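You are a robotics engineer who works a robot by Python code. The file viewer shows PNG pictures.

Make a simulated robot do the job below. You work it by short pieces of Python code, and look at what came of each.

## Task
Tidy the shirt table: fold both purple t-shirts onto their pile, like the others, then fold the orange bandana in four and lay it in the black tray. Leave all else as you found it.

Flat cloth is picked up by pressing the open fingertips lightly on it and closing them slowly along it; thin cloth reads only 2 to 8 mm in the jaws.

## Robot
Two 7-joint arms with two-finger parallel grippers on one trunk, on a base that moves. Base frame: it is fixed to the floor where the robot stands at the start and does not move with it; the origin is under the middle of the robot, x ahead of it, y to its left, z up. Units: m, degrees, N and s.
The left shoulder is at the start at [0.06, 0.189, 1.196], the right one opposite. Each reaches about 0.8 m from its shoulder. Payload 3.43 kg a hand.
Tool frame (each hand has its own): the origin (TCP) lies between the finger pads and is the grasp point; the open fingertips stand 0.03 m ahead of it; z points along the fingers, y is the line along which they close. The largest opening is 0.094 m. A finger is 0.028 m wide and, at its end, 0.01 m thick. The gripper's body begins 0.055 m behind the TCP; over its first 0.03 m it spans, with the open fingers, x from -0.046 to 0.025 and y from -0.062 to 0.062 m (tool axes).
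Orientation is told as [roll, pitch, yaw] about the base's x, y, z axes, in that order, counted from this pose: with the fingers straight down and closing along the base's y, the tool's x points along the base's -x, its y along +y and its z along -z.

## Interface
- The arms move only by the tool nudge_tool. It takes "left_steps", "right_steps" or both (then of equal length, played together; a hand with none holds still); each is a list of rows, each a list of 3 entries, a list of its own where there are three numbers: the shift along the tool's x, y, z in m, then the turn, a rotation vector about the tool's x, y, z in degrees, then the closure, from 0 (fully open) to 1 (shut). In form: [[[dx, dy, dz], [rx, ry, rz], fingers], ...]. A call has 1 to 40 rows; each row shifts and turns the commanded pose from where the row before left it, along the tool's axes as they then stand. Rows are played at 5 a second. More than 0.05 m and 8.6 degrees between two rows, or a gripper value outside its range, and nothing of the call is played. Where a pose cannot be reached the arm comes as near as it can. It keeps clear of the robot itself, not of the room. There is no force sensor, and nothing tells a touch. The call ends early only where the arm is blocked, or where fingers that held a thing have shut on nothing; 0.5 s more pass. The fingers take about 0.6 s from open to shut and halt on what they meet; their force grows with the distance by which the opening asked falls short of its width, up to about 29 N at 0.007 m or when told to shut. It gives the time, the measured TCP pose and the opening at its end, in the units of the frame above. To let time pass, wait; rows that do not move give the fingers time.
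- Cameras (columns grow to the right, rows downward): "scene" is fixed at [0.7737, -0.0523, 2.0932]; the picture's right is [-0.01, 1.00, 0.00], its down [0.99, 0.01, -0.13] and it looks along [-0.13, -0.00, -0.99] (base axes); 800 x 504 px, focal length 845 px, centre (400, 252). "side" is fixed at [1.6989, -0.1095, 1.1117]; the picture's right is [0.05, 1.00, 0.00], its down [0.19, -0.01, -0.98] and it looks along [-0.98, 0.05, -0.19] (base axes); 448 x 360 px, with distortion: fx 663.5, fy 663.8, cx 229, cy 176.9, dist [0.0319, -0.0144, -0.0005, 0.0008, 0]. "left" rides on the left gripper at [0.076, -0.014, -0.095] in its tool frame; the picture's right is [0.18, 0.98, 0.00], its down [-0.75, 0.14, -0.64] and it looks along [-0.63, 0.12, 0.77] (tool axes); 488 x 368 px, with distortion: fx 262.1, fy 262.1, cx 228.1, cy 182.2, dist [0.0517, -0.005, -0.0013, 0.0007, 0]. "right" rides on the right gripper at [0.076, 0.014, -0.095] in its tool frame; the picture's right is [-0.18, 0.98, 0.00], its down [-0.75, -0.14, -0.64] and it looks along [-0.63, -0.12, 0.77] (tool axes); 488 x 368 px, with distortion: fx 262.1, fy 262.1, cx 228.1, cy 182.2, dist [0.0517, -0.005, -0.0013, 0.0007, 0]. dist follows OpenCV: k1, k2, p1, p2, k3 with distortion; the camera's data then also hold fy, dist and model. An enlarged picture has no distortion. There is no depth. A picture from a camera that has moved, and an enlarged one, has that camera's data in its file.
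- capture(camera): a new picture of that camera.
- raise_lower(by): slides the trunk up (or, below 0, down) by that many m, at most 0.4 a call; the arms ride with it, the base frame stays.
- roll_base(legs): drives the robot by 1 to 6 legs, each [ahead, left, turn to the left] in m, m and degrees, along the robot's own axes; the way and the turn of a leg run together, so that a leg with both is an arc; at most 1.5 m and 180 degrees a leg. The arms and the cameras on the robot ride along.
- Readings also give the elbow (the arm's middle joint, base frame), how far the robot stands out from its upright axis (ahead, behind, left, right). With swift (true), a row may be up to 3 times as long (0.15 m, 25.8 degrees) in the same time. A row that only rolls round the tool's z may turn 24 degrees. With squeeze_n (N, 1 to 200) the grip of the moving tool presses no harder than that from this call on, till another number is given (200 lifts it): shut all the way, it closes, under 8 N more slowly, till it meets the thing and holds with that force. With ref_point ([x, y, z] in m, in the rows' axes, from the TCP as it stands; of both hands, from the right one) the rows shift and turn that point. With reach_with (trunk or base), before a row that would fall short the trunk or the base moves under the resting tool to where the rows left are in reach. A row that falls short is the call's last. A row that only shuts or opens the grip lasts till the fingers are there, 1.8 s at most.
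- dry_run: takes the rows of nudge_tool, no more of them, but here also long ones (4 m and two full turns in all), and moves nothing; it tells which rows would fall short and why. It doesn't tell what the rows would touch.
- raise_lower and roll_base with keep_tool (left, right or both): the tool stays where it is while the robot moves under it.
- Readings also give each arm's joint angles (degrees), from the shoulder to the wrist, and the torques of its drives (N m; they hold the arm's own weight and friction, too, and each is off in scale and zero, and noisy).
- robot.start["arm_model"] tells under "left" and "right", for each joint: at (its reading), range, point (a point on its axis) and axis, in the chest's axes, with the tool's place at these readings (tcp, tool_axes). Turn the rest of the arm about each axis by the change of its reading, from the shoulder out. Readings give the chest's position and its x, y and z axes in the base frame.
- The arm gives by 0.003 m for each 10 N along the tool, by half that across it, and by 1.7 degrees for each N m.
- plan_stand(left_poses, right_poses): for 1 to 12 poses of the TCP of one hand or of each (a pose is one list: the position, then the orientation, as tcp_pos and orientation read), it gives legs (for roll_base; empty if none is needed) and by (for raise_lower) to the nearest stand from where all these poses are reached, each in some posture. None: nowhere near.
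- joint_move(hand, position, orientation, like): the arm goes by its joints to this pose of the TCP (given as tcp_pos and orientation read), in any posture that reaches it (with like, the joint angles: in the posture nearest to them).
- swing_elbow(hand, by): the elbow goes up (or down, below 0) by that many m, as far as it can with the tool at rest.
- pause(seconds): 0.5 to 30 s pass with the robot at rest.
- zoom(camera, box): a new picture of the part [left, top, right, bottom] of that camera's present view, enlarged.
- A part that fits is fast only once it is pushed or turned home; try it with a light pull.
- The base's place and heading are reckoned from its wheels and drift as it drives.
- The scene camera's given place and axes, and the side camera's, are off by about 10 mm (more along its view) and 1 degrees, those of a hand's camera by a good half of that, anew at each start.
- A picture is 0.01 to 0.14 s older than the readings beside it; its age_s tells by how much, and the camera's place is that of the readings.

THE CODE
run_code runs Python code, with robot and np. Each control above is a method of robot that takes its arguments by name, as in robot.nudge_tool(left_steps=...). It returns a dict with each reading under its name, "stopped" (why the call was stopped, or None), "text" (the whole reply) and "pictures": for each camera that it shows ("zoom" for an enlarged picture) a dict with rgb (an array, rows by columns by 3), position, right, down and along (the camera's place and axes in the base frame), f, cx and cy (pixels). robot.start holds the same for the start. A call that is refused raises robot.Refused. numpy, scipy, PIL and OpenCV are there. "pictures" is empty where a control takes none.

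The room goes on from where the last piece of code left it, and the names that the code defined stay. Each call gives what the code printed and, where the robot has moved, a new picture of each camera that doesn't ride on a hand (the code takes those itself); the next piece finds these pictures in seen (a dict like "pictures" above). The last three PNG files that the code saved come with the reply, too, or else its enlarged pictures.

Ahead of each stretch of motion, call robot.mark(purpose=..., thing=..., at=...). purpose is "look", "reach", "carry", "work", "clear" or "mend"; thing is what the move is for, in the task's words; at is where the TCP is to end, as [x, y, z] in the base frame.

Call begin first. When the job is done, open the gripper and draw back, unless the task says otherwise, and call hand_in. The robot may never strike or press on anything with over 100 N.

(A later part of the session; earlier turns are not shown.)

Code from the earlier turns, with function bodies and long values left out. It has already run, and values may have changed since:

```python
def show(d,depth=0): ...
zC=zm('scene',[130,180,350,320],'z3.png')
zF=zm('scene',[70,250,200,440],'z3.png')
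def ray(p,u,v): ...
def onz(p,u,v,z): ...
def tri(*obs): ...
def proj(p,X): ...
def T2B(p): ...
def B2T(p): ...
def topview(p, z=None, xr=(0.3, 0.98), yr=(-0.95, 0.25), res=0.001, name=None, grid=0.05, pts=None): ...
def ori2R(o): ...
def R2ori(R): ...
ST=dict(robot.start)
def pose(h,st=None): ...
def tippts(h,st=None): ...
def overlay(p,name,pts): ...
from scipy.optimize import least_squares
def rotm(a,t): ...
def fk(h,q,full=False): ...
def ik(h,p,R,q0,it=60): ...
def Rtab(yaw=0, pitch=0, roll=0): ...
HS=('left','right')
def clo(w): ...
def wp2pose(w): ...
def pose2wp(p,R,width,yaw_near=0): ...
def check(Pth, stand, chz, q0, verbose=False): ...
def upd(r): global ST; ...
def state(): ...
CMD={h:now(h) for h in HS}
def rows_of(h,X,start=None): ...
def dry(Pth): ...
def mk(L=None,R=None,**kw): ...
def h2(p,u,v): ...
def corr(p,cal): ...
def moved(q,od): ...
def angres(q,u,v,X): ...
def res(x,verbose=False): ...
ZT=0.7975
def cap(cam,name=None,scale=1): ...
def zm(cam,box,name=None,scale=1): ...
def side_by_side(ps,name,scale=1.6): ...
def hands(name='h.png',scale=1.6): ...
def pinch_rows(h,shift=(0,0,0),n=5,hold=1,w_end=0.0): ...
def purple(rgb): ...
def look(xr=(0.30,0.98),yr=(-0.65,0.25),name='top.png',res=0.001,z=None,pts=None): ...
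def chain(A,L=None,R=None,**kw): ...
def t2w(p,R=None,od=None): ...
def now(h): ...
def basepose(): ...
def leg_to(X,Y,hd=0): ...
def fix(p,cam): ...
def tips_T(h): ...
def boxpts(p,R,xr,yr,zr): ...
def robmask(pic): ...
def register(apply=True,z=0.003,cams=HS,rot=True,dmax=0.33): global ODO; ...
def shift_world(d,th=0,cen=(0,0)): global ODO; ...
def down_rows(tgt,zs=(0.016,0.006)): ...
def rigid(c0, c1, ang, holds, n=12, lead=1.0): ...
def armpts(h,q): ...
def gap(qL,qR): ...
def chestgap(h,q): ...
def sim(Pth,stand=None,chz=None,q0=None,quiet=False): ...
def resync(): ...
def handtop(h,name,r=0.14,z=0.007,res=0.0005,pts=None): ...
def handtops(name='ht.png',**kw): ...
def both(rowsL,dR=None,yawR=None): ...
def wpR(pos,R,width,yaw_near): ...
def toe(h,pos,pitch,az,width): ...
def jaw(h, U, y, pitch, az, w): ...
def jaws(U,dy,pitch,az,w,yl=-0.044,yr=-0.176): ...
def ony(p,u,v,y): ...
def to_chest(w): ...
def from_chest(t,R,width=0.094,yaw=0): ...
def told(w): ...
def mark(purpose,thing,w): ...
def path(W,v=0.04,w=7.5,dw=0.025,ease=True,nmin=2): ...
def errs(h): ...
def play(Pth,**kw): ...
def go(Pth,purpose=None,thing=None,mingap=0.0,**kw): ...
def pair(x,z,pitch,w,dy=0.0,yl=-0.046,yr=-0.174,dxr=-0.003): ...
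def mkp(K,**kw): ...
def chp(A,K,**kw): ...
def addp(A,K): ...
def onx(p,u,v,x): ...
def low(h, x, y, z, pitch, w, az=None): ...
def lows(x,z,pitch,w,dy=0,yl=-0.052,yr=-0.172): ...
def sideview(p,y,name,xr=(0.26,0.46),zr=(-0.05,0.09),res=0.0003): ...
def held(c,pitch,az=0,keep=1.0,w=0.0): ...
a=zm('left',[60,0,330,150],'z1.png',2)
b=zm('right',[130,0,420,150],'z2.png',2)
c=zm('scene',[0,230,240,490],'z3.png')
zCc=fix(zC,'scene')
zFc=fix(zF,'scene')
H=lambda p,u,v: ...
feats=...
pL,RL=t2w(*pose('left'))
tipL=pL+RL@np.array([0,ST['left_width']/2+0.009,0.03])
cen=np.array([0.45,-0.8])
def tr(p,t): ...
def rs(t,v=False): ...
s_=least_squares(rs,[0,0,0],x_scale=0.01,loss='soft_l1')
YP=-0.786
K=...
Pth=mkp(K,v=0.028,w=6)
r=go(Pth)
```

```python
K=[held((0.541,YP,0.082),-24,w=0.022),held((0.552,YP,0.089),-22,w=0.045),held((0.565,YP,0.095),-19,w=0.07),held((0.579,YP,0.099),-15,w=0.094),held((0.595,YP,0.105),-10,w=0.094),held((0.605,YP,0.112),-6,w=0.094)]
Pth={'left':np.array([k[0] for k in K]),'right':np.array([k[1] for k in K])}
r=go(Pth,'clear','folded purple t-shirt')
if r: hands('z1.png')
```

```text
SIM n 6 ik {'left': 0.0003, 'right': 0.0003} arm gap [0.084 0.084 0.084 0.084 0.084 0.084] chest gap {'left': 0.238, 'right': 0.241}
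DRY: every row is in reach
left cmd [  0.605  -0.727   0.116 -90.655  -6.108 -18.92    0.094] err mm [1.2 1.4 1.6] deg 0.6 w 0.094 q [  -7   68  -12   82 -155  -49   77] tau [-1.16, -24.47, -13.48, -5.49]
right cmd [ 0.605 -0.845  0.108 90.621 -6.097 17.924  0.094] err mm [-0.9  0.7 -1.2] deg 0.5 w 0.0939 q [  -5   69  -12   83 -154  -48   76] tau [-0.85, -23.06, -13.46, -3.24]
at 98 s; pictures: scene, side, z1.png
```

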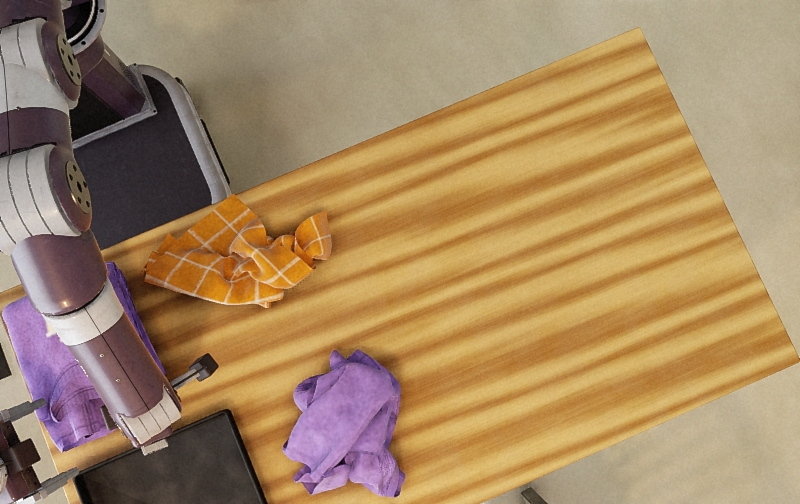

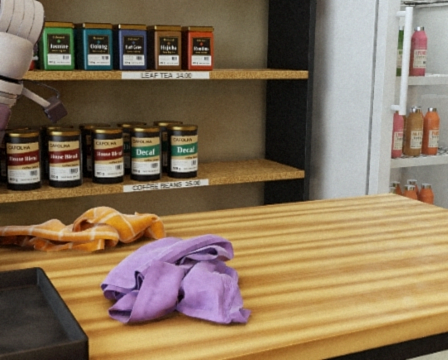

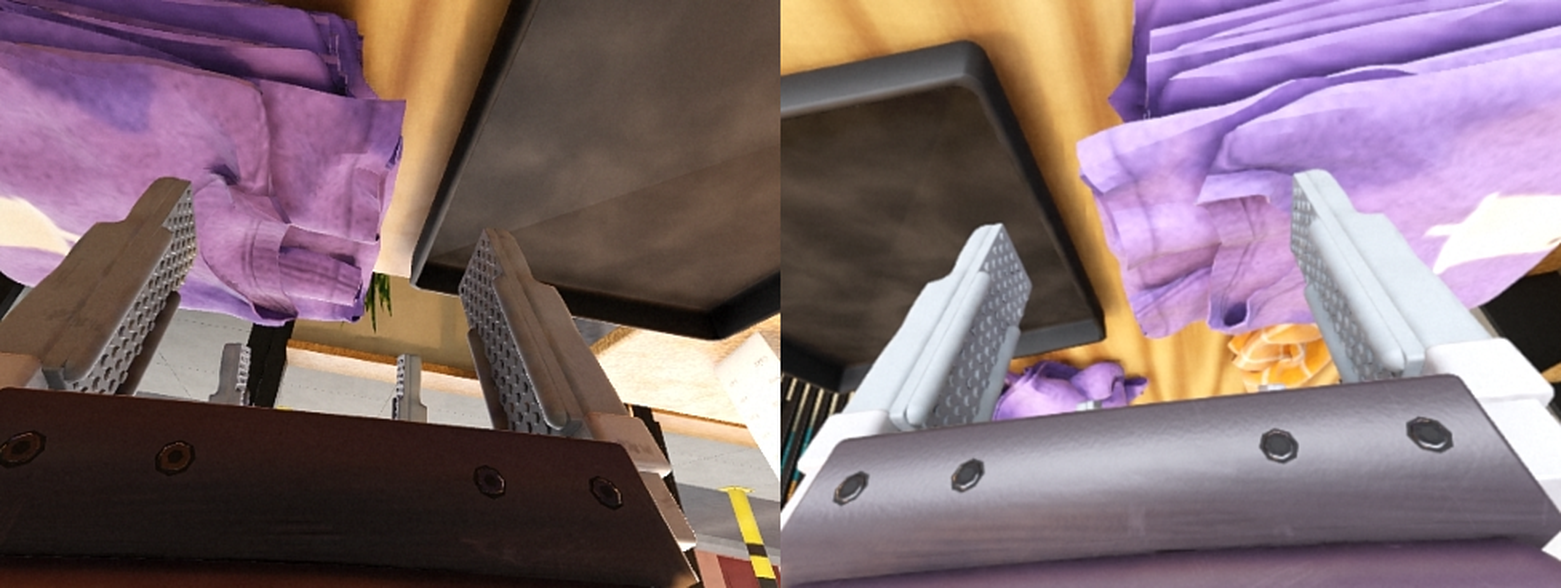

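```python
K=[held((0.59,YP,0.17),0,w=0.09),held((0.50,YP,0.235),18,w=0.08)]
Pth=mk(L=[K[0][0],K[1][0],toe('left',[0.40,-0.64,0.23],38,-8,0.06)],R=[K[0][1],K[1][1],toe('right',[0.40,-0.92,0.23],38,10,0.06)],v=0.045,w=8)
o,g,cg=sim(Pth); print(np.round(o['left'][1][-1]),np.round(o['right'][1][-1]))
r=go(Pth,'clear','folded purple t-shirt')
if r: hands('z1.png'); zP=zm('scene',[0,240,200,470]); topview(zP,z=ZT+0.08,xr=(0.33,0.68),yr=(-0.95,-0.62),res=0.0005,name='z2.png')
```

```text
SIM n 9 ik {'left': 0.0003, 'right': 0.0003} arm gap [0.084 0.084 0.086 0.088 0.083 0.094 0.128 0.171 0.19 ] chest gap {'left': 0.067, 'right': 0.068}
[-12. -16.  43. 143.   4. -28. -91.] [-10. -16.  42. 145.   2. -29. -90.]
SIM n 9 ik {'left': 0.0003, 'right': 0.0003} arm gap [0.084 0.084 0.086 0.088 0.083 0.094 0.128 0.171 0.19 ] chest gap {'left': 0.067, 'right': 0.068}
DRY: every row is in reach
left cmd [   0.4     -0.64     0.23  -100.112   37.566   -6.206    0.06 ] err mm [ 0.1 -1.   0.5] deg 0.6 w 0.0598 q [-13 -15  40 146   6 -28 -93] tau [-1.16, -5.77, -8.94, -3.6]
right cmd [  0.4    -0.92    0.23  102.613  37.323   7.726   0.06 ] err mm [ 0.7 -1.3 -0.3] deg 0.8 w 0.0598 q [-10 -16  40 146  -1 -28 -89] tau [-0.56, -4.99, -8.94, -2.14]
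at 102 s; pictures: scene, side, z1.png, z2.png
```

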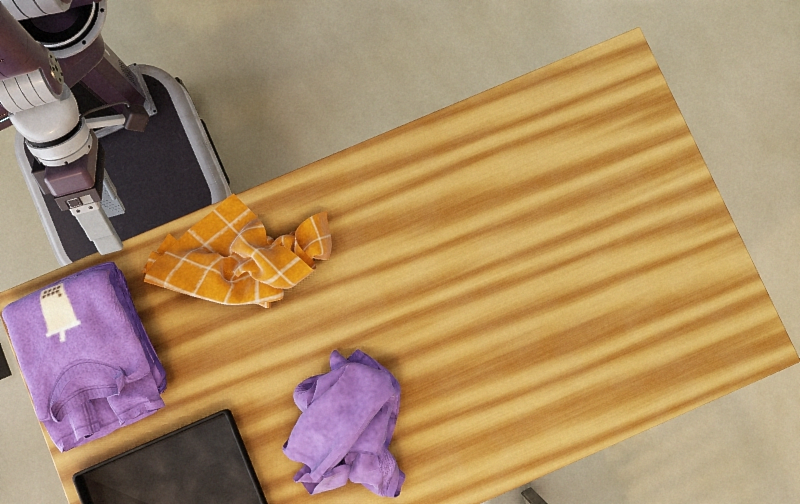

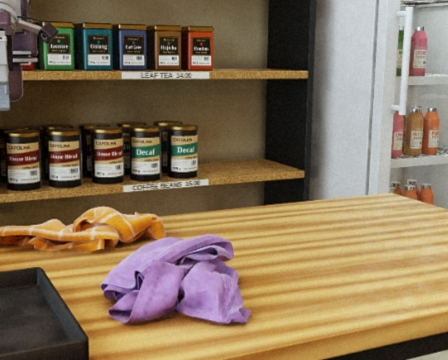

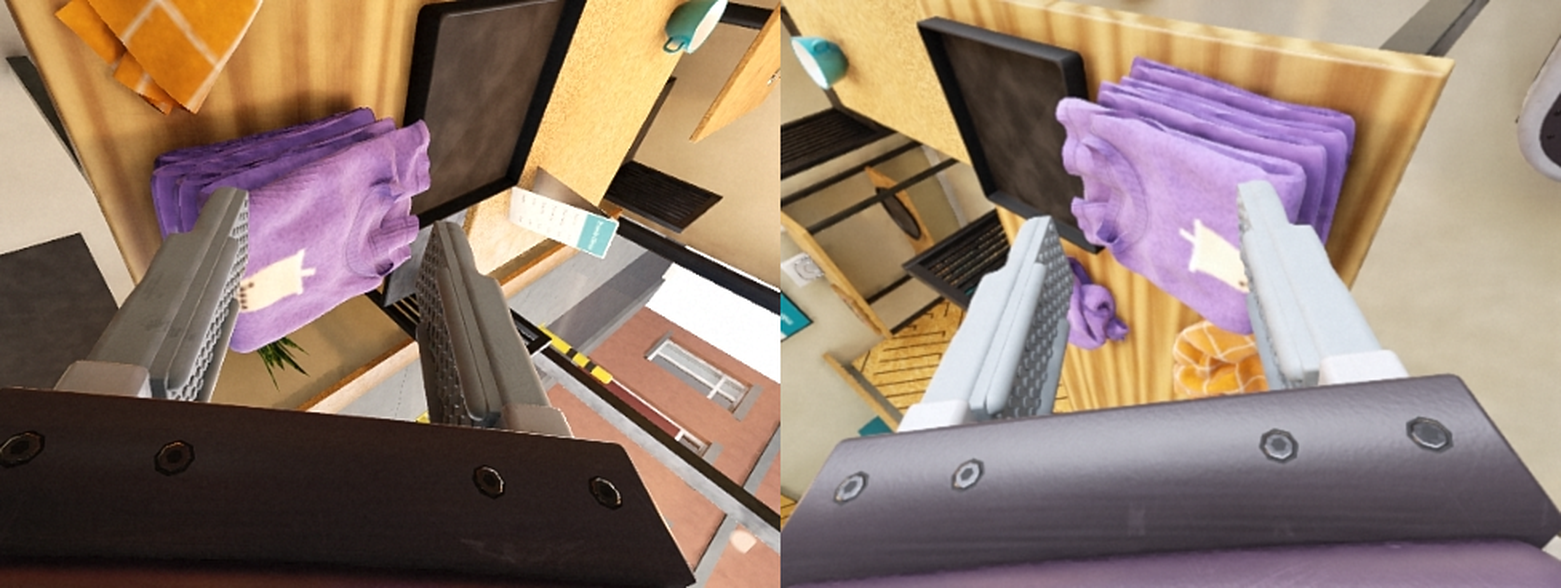

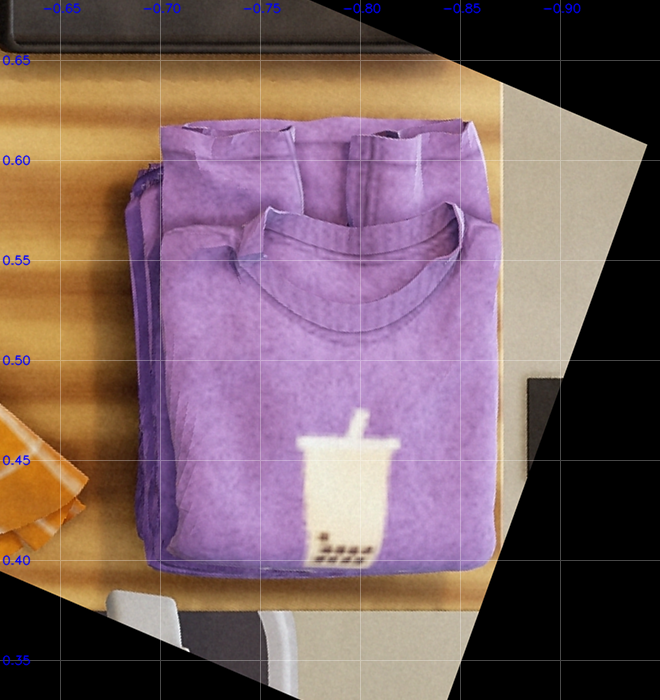

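```python
a=zm('left',[150,50,300,190],'z1.png',2); b=zm('right',[160,40,310,180],'z2.png',2); c=zm('scene',[20,330,180,460],'z3.png')
```

```text
at 102 s; pictures: z1.png, z2.png, z3.png
```

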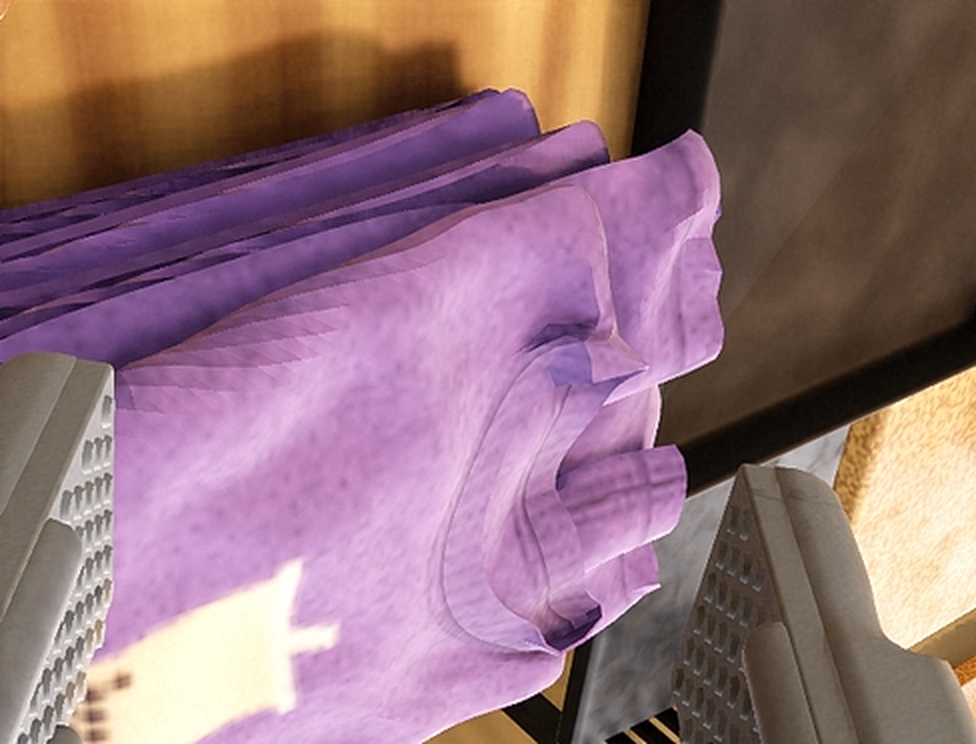

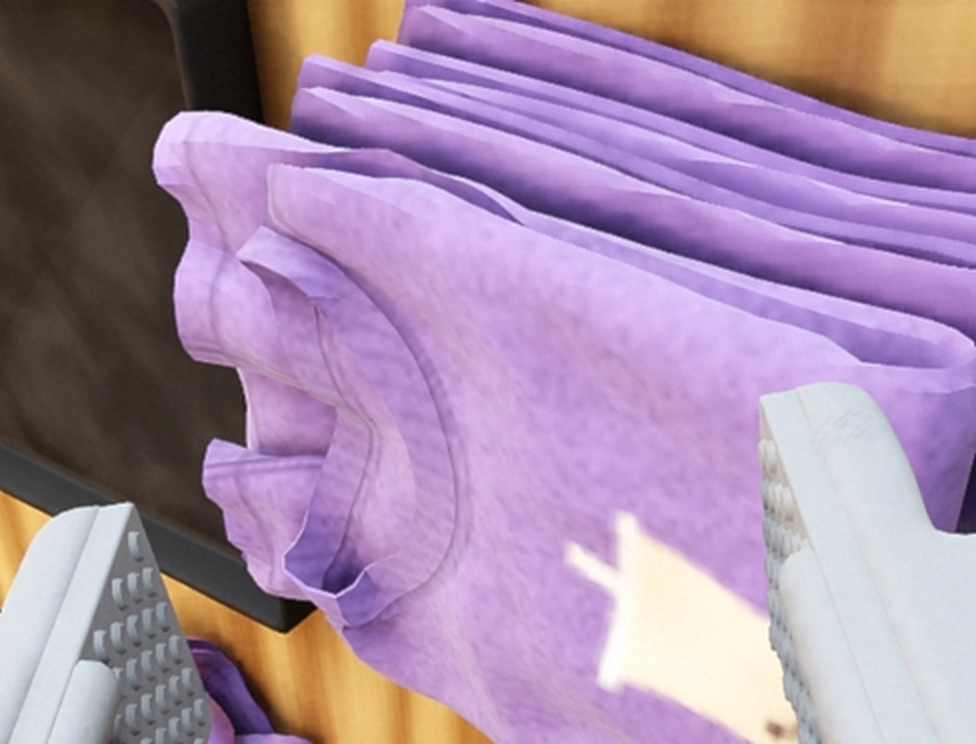

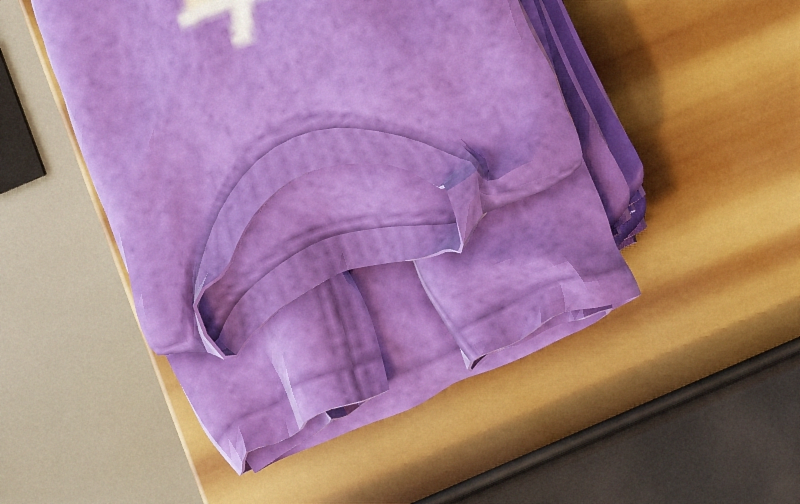

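```python
for n,obs in dict(straw=[H(a,336,634),H(b,570,550),(c,243,45)],lidR=[H(a,290,712),H(b,626,513),(c,181,25)],shL=[H(a,585,190),(c,581,160)],shL2=[H(a,600,340),(c,487,195)],shR=[H(b,270,168),(c,157,352),H(a,556,680)],
   neckR=[H(b,237,258),(c,224,358),H(a,555,654)],neckL=[H(a,650,370),(c,461,252),H(b,284,562)],hemL=[H(a,691,129),(c,640,294)],hemR=[H(b,182,112),(c,242,474)],flapL=[H(a,718,358),(c,470,369),H(b,205,483)],flapR=[H(a,683,447),(c,386,389),H(b,235,366)],
   collar=[H(a,442,540),H(b,455,500),(c,322,129)],pileR=[H(b,300,88)]).items():
    if len(obs)>1:
        X,e=tri(*obs); print(n,B2T(X)-[0,0,ZT],np.round(e,4))
```

```text
straw [ 0.4789 -0.797   0.092 ] [0.0004 0.0009 0.0011]
lidR [ 0.4633 -0.8151  0.0932] [0.0004 0.0009 0.0011]
shL [ 0.5632 -0.7029  0.0772] [0.0001 0.0001]
shL2 [ 0.5623 -0.7361  0.0902] [0.0012 0.0012]
shR [ 0.5686 -0.8668  0.0846] [0.0011 0.001  0.0003]
neckR [ 0.574  -0.8476  0.0883] [0.0057 0.0067 0.0102]
neckL [ 0.5791 -0.7502  0.0933] [0.0003 0.0008 0.0007]
hemL [ 0.6158 -0.7047  0.0605] [0.0005 0.0005]
hemR [ 0.6195 -0.8621  0.0638] [0.0008 0.0008]
flapL [ 0.6165 -0.7621  0.0862] [0.001  0.0022 0.0017]
flapR [ 0.6118 -0.7965  0.0762] [0.0047 0.0013 0.0051]
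collar [ 0.5188 -0.7875  0.083 ] [0.0011 0.0036 0.0043]
at 102 s; pictures: none, as the robot has not moved
```

```python
gl=[0.552,-0.718,0.069,-90,0,0,0.042]; gr=[0.560,-0.853,0.069,90,0,0,0.044]
Pth=mk(L=[toe('left',[0.49,-0.69,0.18],18,-15,0.05),[0.55,-0.717,0.12,-92,2,0,0.042],gl],R=[toe('right',[0.495,-0.88,0.18],18,13,0.05),[0.558,-0.854,0.12,92,2,0,0.044],gr],v=0.035,w=8)
o,g,cg=sim(Pth); print(np.round(o['left'][1][-1]),np.round(o['right'][1][-1]))
r=go(Pth,'mend','folded purple t-shirt')
if r: a=zm('left',[110,50,330,215],'z1.png',2); b=zm('right',[120,50,340,215],'z2.png',2)
```

```text
SIM n 9 ik {'left': 0.0002, 'right': 0.0003} arm gap [0.176 0.15  0.123 0.096 0.067 0.04  0.023 0.022 0.021] chest gap {'left': 0.08, 'right': 0.078}
[-17.  49.  21.  79.   0.  31. -74.] [-14.  49.  21.  79.   0.  31. -75.]
SIM n 9 ik {'left': 0.0002, 'right': 0.0003} arm gap [0.176 0.15  0.123 0.096 0.067 0.04  0.023 0.022 0.021] chest gap {'left': 0.08, 'right': 0.078}
DRY: left hand would fall short: row 5, 6, 7 (row 5: the arm can't take that pose from this posture; short by 0.031 m and 6.0 degrees; another posture of the arm reaches the last pose; with reach_with the robot looks for a place from which the rows are in reach)
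NOT MOVED
at 102 s; pictures: scene, side
```

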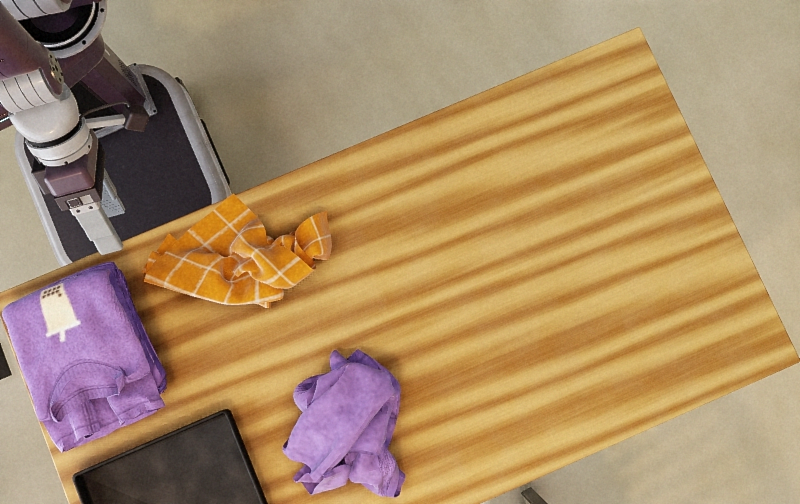

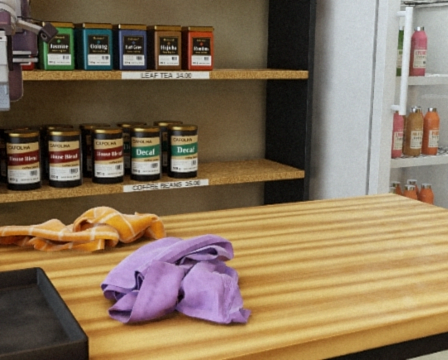

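```python
def azim(h,pos,stand=None):
    bx,by,bh=stand or basepose(); s=np.array([bx,by,0])+rotm([0,0,1],np.radians(bh))@np.array([0.058,0.189 if h=='left' else -0.189,0])
    return np.degrees(np.arctan2(pos[1]-s[1],pos[0]-s[0]))
def inpl(h,pos,pitch,w,yaw=None,stand=None):
    az=azim(h,pos,stand); y=(-90 if h=='left' else 90) if yaw is None else yaw
    return wpR(pos,rotm([0,0,1],np.radians(az))@Rtab(y-az if yaw is not None else y,pitch),w,y)
Pth=mk(L=[inpl('left',[0.44,-0.665,0.21],27,0.055),inpl('left',[0.49,-0.69,0.18],16,0.05),inpl('left',[0.55,-0.717,0.12],2,0.042,-92),gl],R=[inpl('right',[0.445,-0.90,0.21],27,0.055),inpl('right',[0.495,-0.88,0.18],16,0.05),inpl('right',[0.558,-0.854,0.12],2,0.044,92),gr],v=0.035,w=7)
r=go(Pth,'mend','folded purple t-shirt')
if r: a=zm('left',[110,50,330,215],'z1.png',2); b=zm('right',[120,50,340,215],'z2.png',2)
```

```text
SIM n 10 ik {'left': 0.0003, 'right': 0.0003} arm gap [0.179 0.156 0.131 0.107 0.083 0.058 0.037 0.025 0.022 0.022] chest gap {'left': 0.077, 'right': 0.075}
DRY: left hand would fall short: row 5, 6, 7, 8 (row 5: the arm can't take that pose from this posture; short by 0.026 m and 4.0 degrees; another posture of the arm reaches the last pose; with reach_with the robot looks for a place from which the rows are in reach)
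right hand would fall short: row 5, 6, 7, 8 (row 5: the arm can't take that pose from this posture; short by 0.026 m and 4.0 degrees; another posture of the arm reaches the last pose; with reach_with the robot looks for a place from which the rows are in reach)
NOT MOVED
at 102 s; pictures: scene, side
```

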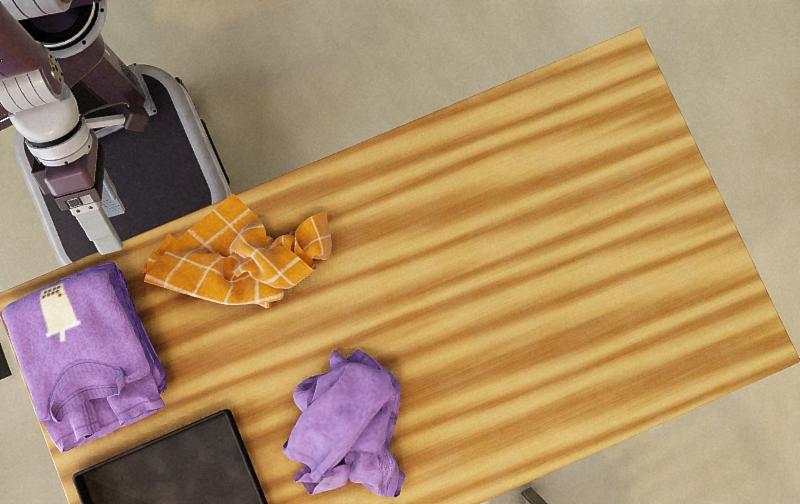

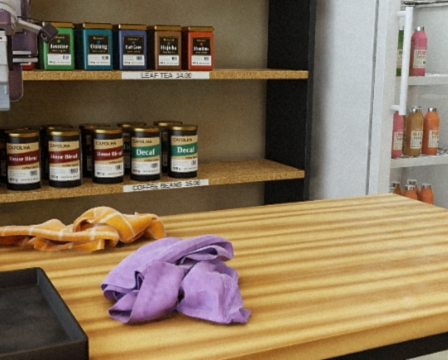

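```python
def tryv(L,R,**kw):
    P=mk(L=L,R=R,**kw); t=robot.dry_run(**{h+'_steps':rows_of(h,X) for h,X in P.items()})['text']; print(len(P['left']),t[:150].replace('\n',' | ')); return P,('every row' in t)
V={}
V['early']=tryv([inpl('left',[0.40,-0.65,0.19],15,0.055),inpl('left',[0.43,-0.67,0.16],0,0.05,-95),[0.55,-0.717,0.125,-90,0,0,0.042],gl],[inpl('right',[0.40,-0.91,0.19],15,0.055),inpl('right',[0.435,-0.89,0.16],0,0.05,95),[0.558,-0.854,0.125,90,0,0,0.044],gr],v=0.035,w=7)
V['late']=tryv([inpl('left',[0.53,-0.71,0.17],30,0.05),inpl('left',[0.55,-0.717,0.125],10,0.042),gl],[inpl('right',[0.535,-0.86,0.17],30,0.05),inpl('right',[0.558,-0.854,0.125],10,0.044),gr],v=0.035,w=7)
V['slow']=tryv([inpl('left',[0.49,-0.69,0.18],16,0.05),inpl('left',[0.55,-0.717,0.12],2,0.042,-92),gl],[inpl('right',[0.495,-0.88,0.18],16,0.05),inpl('right',[0.558,-0.854,0.12],2,0.044,92),gr],v=0.02,w=4)
V['fast']=tryv([inpl('left',[0.54,-0.713,0.135],5,0.042,-92),gl],[inpl('right',[0.548,-0.857,0.135],5,0.044,92),gr],v=0.048,w=8.4)
```

```text
13 left hand would fall short: row 5, 6, 7, 8, 9, 10 (row 5: joint 4 at its end (1 is at the shoulder); short by 0.005 m and 2.0 degrees; another posture
12 right hand would fall short: row 8, 9, 10, 11 (row 8: the arm can't take that pose from this posture; short by 0.015 m and 7.0 degrees; another postur
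15 left hand would fall short: row 7, 8, 9, 10, 11, 12 (row 7: the arm can't take that pose from this posture; short by 0.015 m and 2.0 degrees; another 
7 left hand would fall short: row 3, 4, 5, 6 (row 3: the arm can't take that pose from this posture; short by 0.007 m and 1.0 degrees; another posture o
at 102 s; pictures: scene, side
```

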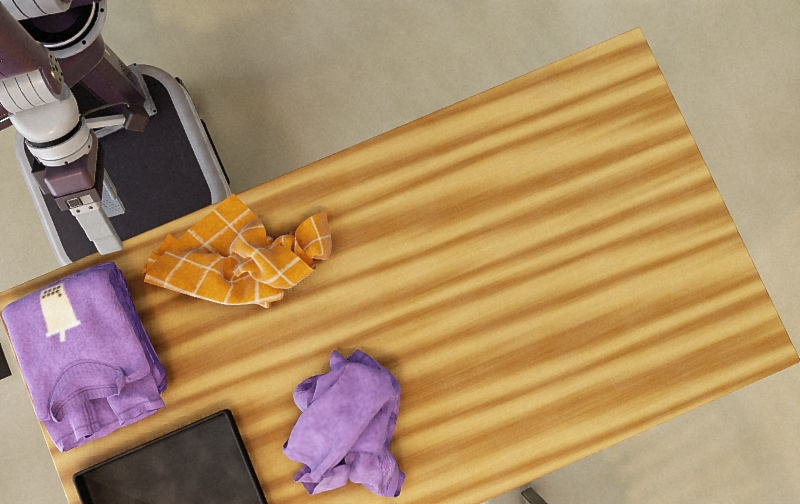

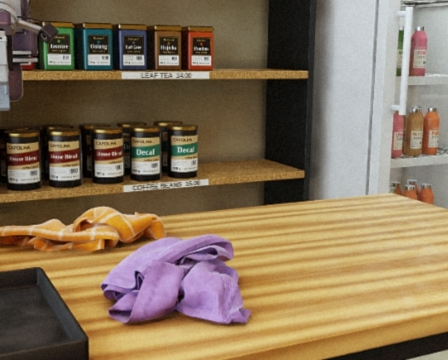

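```python
def inpl(h,pos,pitch,w,yaw=None,stand=None,daz=0):
    az=azim(h,pos,stand)+daz; y=(-90 if h=='left' else 90) if yaw is None else yaw
    return wpR(pos,rotm([0,0,1],np.radians(az))@Rtab(y-az if yaw is not None else y,pitch),w,y)
def okh(P):
    t=robot.dry_run(**{h+'_steps':rows_of(h,X) for h,X in P.items()})['text']; return {h:(h+' hand would') not in t for h in P}
def variant(dl,dr,p1=30,p2=10):
    return mk(L=[inpl('left',[0.53,-0.71,0.17],p1,0.05,daz=dl),inpl('left',[0.55,-0.717,0.125],p2,0.042,daz=dl),gl],R=[inpl('right',[0.535,-0.86,0.17],p1,0.05,daz=dr),inpl('right',[0.558,-0.854,0.125],p2,0.044,daz=dr),gr],v=0.035,w=7)
for d_ in (-12,-8,-5,-3,-1,0,1,3,5,8,12): print(d_,okh(variant(d_,d_)))
```

```text
-12 {'left': False, 'right': False}
-8 {'left': False, 'right': False}
-5 {'left': False, 'right': False}
-3 {'left': True, 'right': True}
-1 {'left': True, 'right': True}
0 {'left': True, 'right': False}
1 {'left': False, 'right': False}
3 {'left': False, 'right': False}
5 {'left': False, 'right': False}
8 {'left': False, 'right': False}
12 {'left': False, 'right': False}
at 102 s; pictures: scene, side
```

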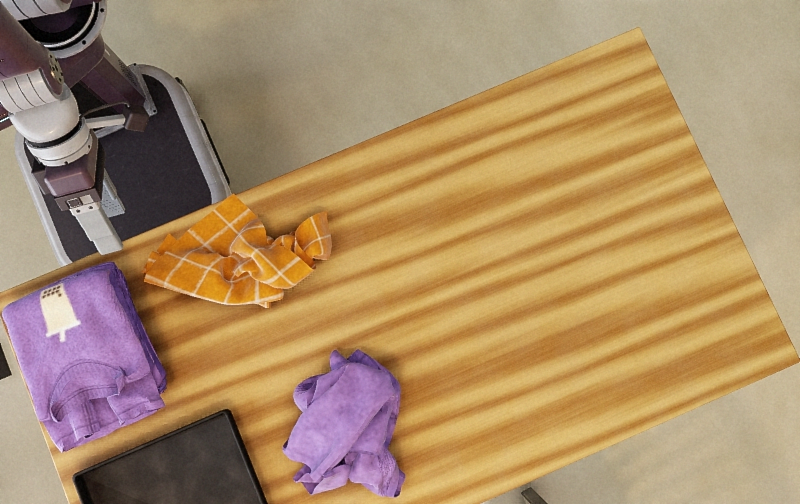

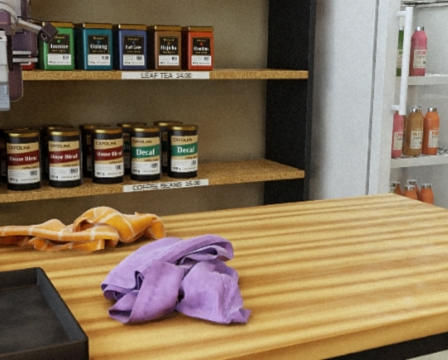

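```python
resync()
def best(fn,ds=np.arange(-5,5.1,1.0)):
    ok={h:[] for h in HS}
    for d_ in ds:
        o=okh(fn(d_,d_))
        for h in o:
            if o[h]: ok[h].append(float(d_))
    print(ok); return [float(np.median(ok[h])) if ok[h] else 0.0 for h in HS]
def variant(dl,dr):
    return mk(L=[inpl('left',[0.53,-0.71,0.18],30,0.05,daz=dl),inpl('left',[0.548,-0.717,0.14],10,0.042,daz=dl),[*gl[:2],0.108,*gl[3:]]],R=[inpl('right',[0.535,-0.86,0.18],30,0.05,daz=dr),inpl('right',[0.556,-0.854,0.14],10,0.044,daz=dr),[*gr[:2],0.108,*gr[3:]]],v=0.035,w=7)
dl,dr=best(variant); r=go(variant(dl,dr),'mend','folded purple t-shirt')
if r and not r['stopped'] and all(abs(ST[h+'_joint angles'][4])<40 for h in HS):
    r=play({'left':np.array(down_rows(gl,(0.018,0.006))),'right':np.array(down_rows(gr,(0.018,0.006)))})
a=zm('left',[110,50,330,215],'z1.png',2); b=zm('right',[120,50,340,215],'z2.png',2)
```

```text
{'left': [-1.0, 0.0, 1.0, 2.0, 3.0], 'right': [-1.0, 0.0, 1.0, 2.0]}
SIM n 12 ik {'left': 0.0003, 'right': 0.0003} arm gap [0.176 0.149 0.123 0.098 0.076 0.062 0.052 0.041 0.032 0.025 0.022 0.022] chest gap {'left': 0.079, 'right': 0.079}
DRY: every row is in reach
left cmd [  0.552  -0.718   0.108 -90.     -0.     -0.      0.042] err mm [-0.4 -0.1  1.8] deg 0.4 w 0.0419 q [-17  43  21  84   0  32 -74] tau [-1.45, -21.13, -12.9, -4.79]
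right cmd [ 0.56  -0.853  0.108 90.    -0.    -0.     0.044] err mm [-1.  -0.4  1. ] deg 0.2 w 0.0438 q [-15  44  18  85   0  33 -74] tau [-0.86, -19.48, -13.47, -3.18]
left cmd [  0.552  -0.718   0.069 -90.      0.      0.      0.042] err mm [-0.2  0.1  2.6] deg 0.4 w 0.0419 q [-17  48  22  80   0  29 -74] tau [-0.62, -19.42, -12.13, -4.38]
right cmd [ 0.56  -0.853  0.069 90.     0.     0.     0.044] err mm [-0.5 -0.8  3.7] deg 0.1 w 0.0437 q [-15  50  19  82   0  30 -74] tau [-0.33, -15.33, -9.63, -2.03]
at 106 s; pictures: scene, side, z1.png, z2.png
```

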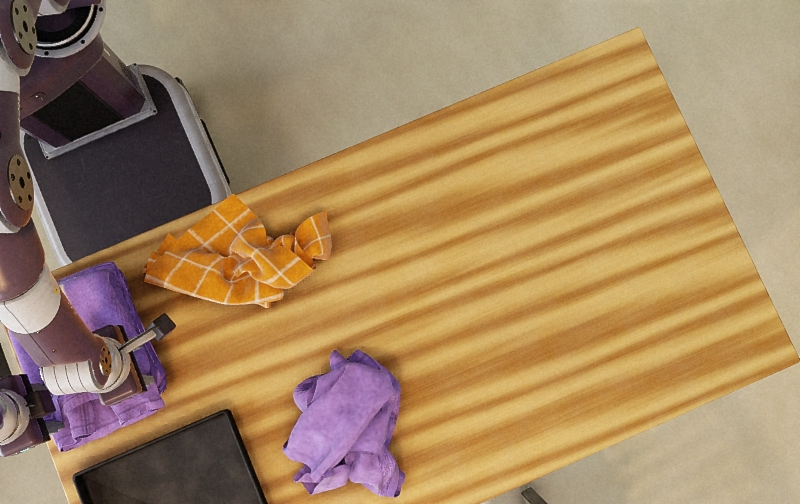

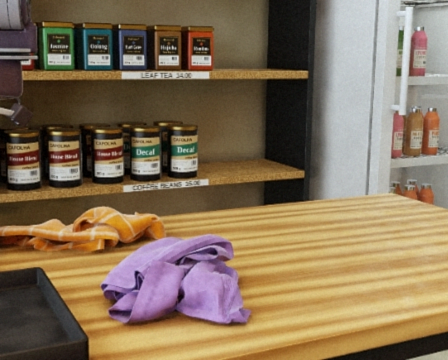

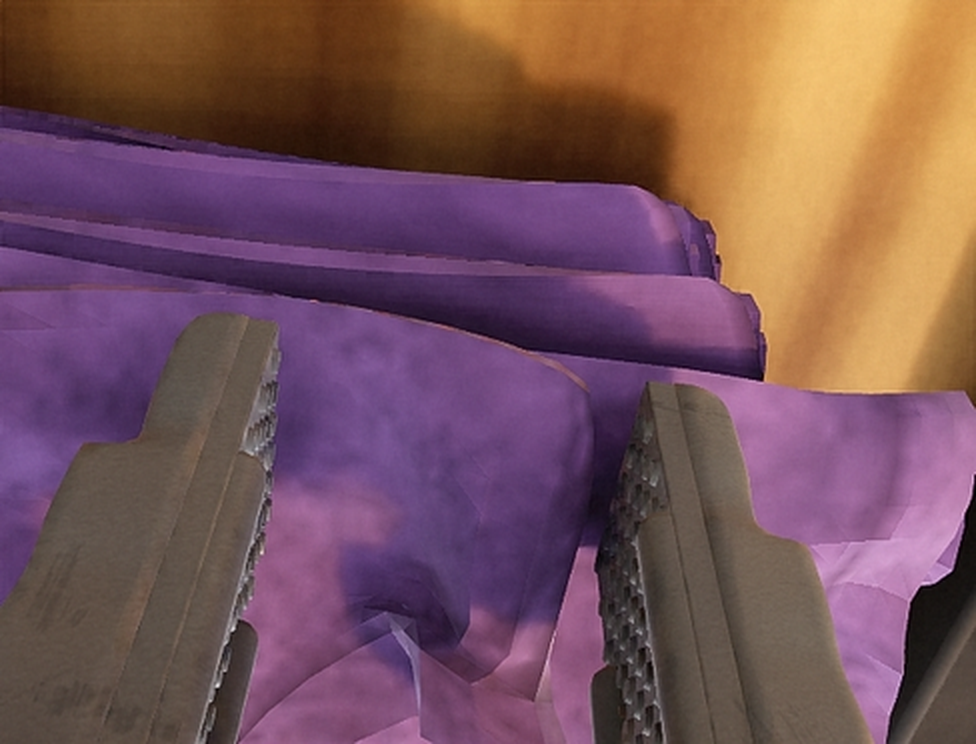

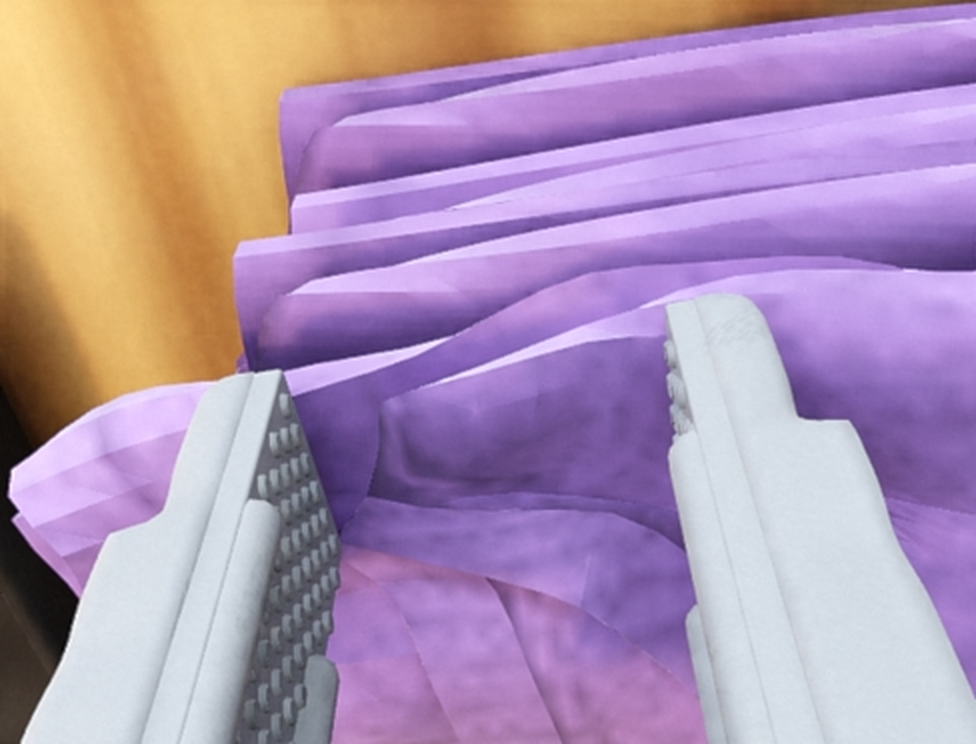

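```python
CMD0={h:CMD[h].copy() for h in HS}
XL=pinch_rows('left',(-0.017,0,0)); XR=pinch_rows('right',(-0.018,0,0)); XR[:,2]+=0.0015
r=play({'left':XL,'right':XR})
a=zm('left',[110,50,330,215],'z1.png',2); b=zm('right',[120,50,340,215],'z2.png',2)
```

```text
left cmd [  0.535  -0.718   0.069 -90.      0.      0.      0.   ] err mm [1.4 0.  2.9] deg 0.5 w 0.0035 q [-18  45  24  84   0  26 -73] tau [-1.44, -17.16, -10.05, -2.74]
right cmd [ 0.542 -0.853  0.07  90.     0.     0.     0.   ] err mm [-0.5 -0.1  3.1] deg 0.1 w 0.0061 q [-15  46  21  86   0  27 -74] tau [-0.3, -15.11, -9.98, -2.08]
at 108 s; pictures: scene, side, z1.png, z2.png
```

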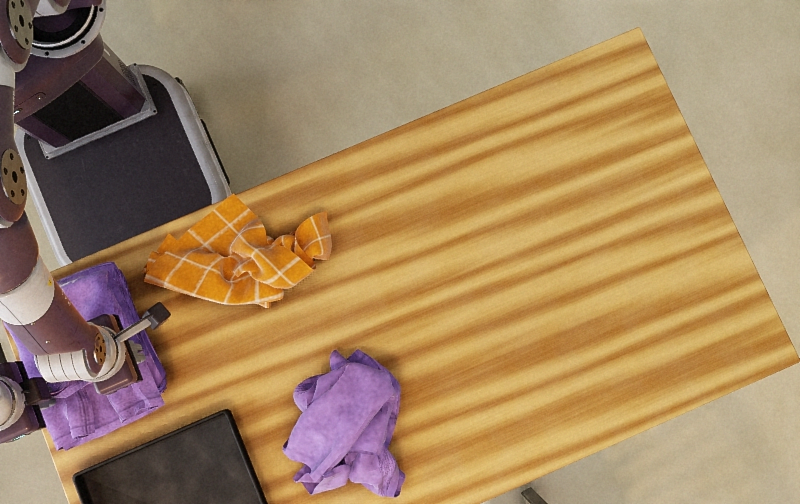

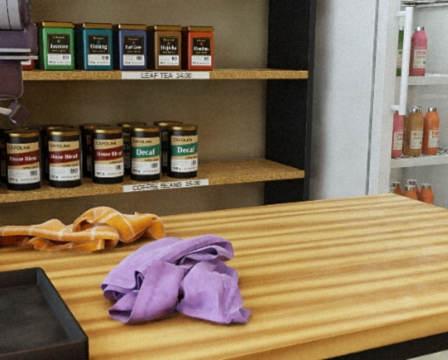

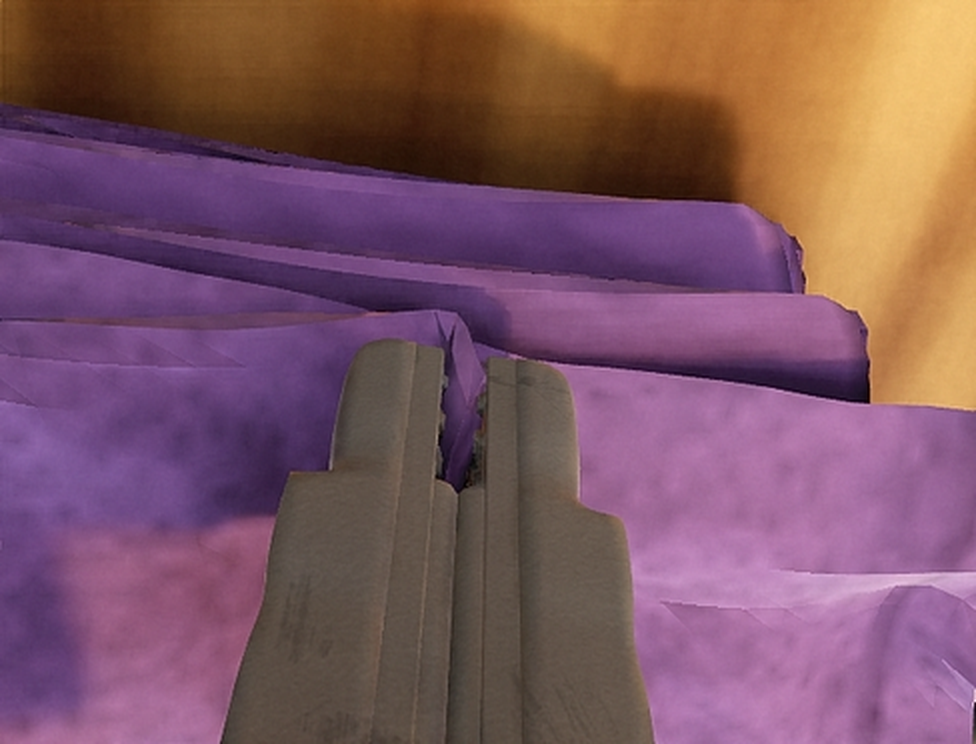

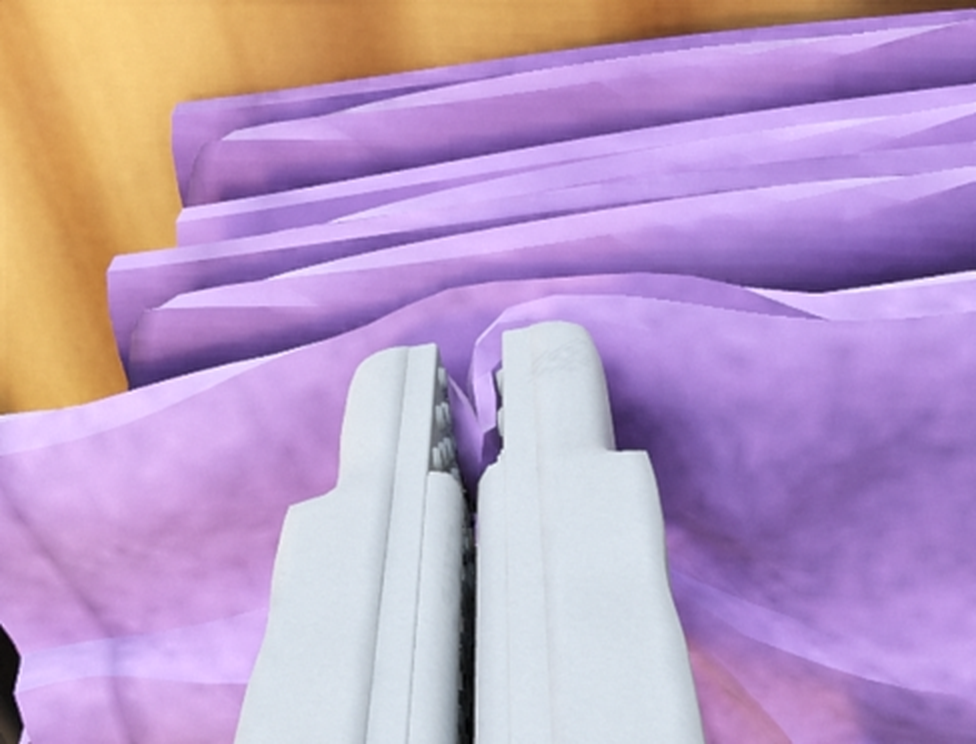

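```python
def sh(x,z,pitch=0,w=0,dx=0.004): return [x,-0.718,z,-90,pitch,0,w],[x+dx,-0.853,z,90,pitch,0,w]
Pth=mkp([sh(0.505,0.135),sh(0.42,0.205),sh(0.315,0.205)],v=0.033)
r=go(Pth,'mend','folded purple t-shirt')
if r: hands('z1.png'); zP=zm('scene',[0,200,220,470]); topview(zP,z=ZT+0.065,xr=(0.30,0.68),yr=(-0.95,-0.62),res=0.0005,name='z2.png')
```

```text
SIM n 10 ik {'left': 0.0002, 'right': 0.0002} arm gap [0.021 0.021 0.021 0.021 0.021 0.021 0.021 0.021 0.021 0.021] chest gap {'left': 0.053, 'right': 0.055}
DRY: every row is in reach
left cmd [  0.315  -0.718   0.205 -90.     -0.     -0.      0.   ] err mm [-1.  -0.   0.1] deg 0.5 w 0.0034 q [-34  -3  31 132  -1  20 -56] tau [-0.84, -7.87, -9.68, -3.84]
right cmd [ 0.319 -0.853  0.205 90.    -0.    -0.     0.   ] err mm [-1.6 -0.2  0.7] deg 0.2 w 0.0055 q [-32  -2  28 134   0  20 -57] tau [-0.44, -7.77, -9.53, -2.45]
at 110 s; pictures: scene, side, z1.png, z2.png
```

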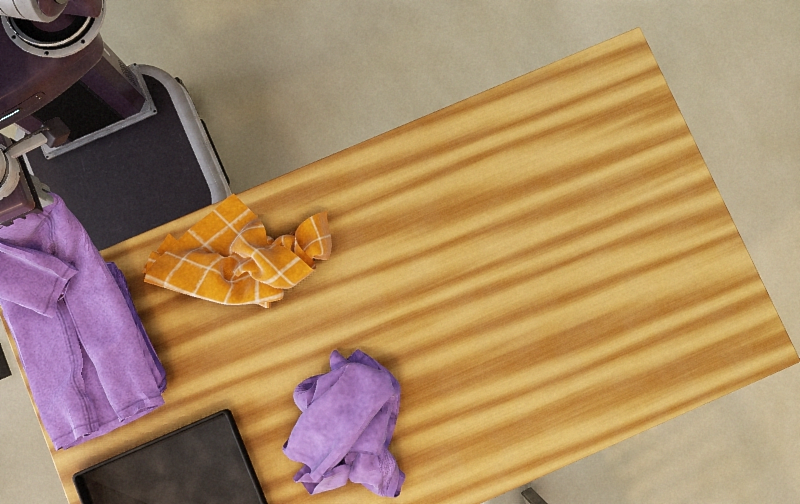

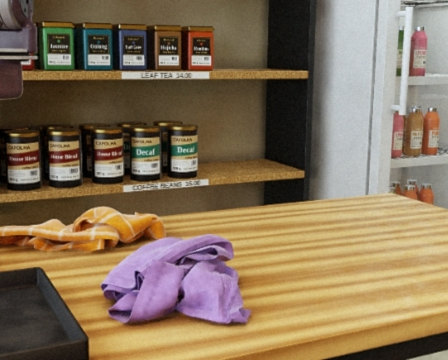

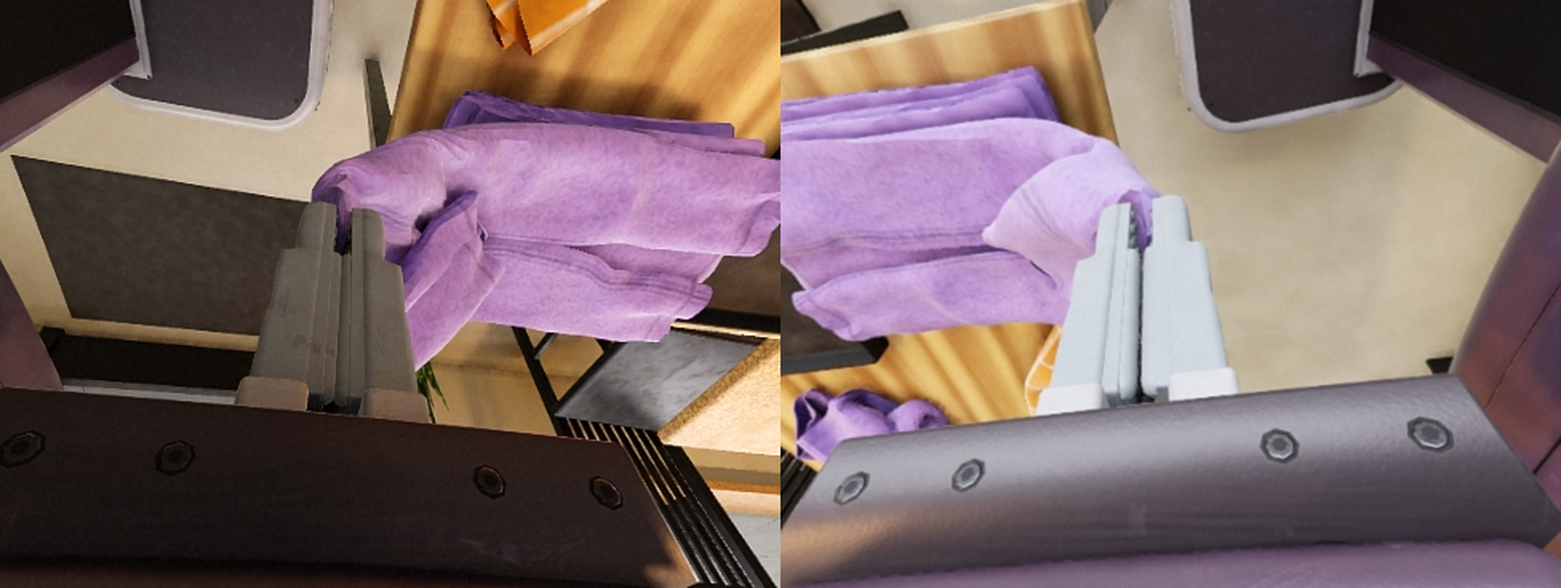

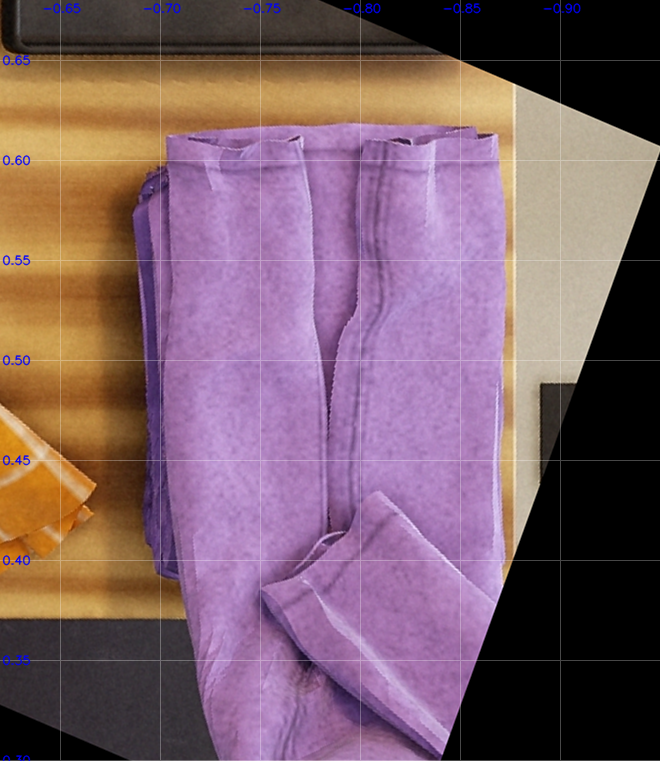

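```python
r=upd(robot.roll_base(legs=[[-0.048,0.0,0.0]])); resync(); state()
hands('z1.png'); zP=zm('scene',[0,200,220,470]); topview(zP,z=ZT+0.065,xr=(0.30,0.68),yr=(-0.95,-0.62),res=0.0005,name='z2.png')
```

```text
t 111.9 base [ 0.019 -0.786  1.026] chest z 1.195
left [  0.2628  -0.7186   0.2056 -89.9742   0.6      0.0003   0.0034] q [-34.0, -3.1, 30.6, 131.6, -0.7, 20.4, -56.1] tau [-0.77, -7.58, -9.42, -4.37, 0.05, 0.06, -0.04]
right [ 0.2661 -0.8542  0.2062 90.0258  0.3     0.1001  0.0055] q [-31.7, -1.9, 28.1, 133.6, -0.2, 19.9, -57.3] tau [-0.22, -7.36, -9.11, -2.59, -0.01, 0.1, -0.14]
at 112 s; pictures: scene, side, z1.png, z2.png
```

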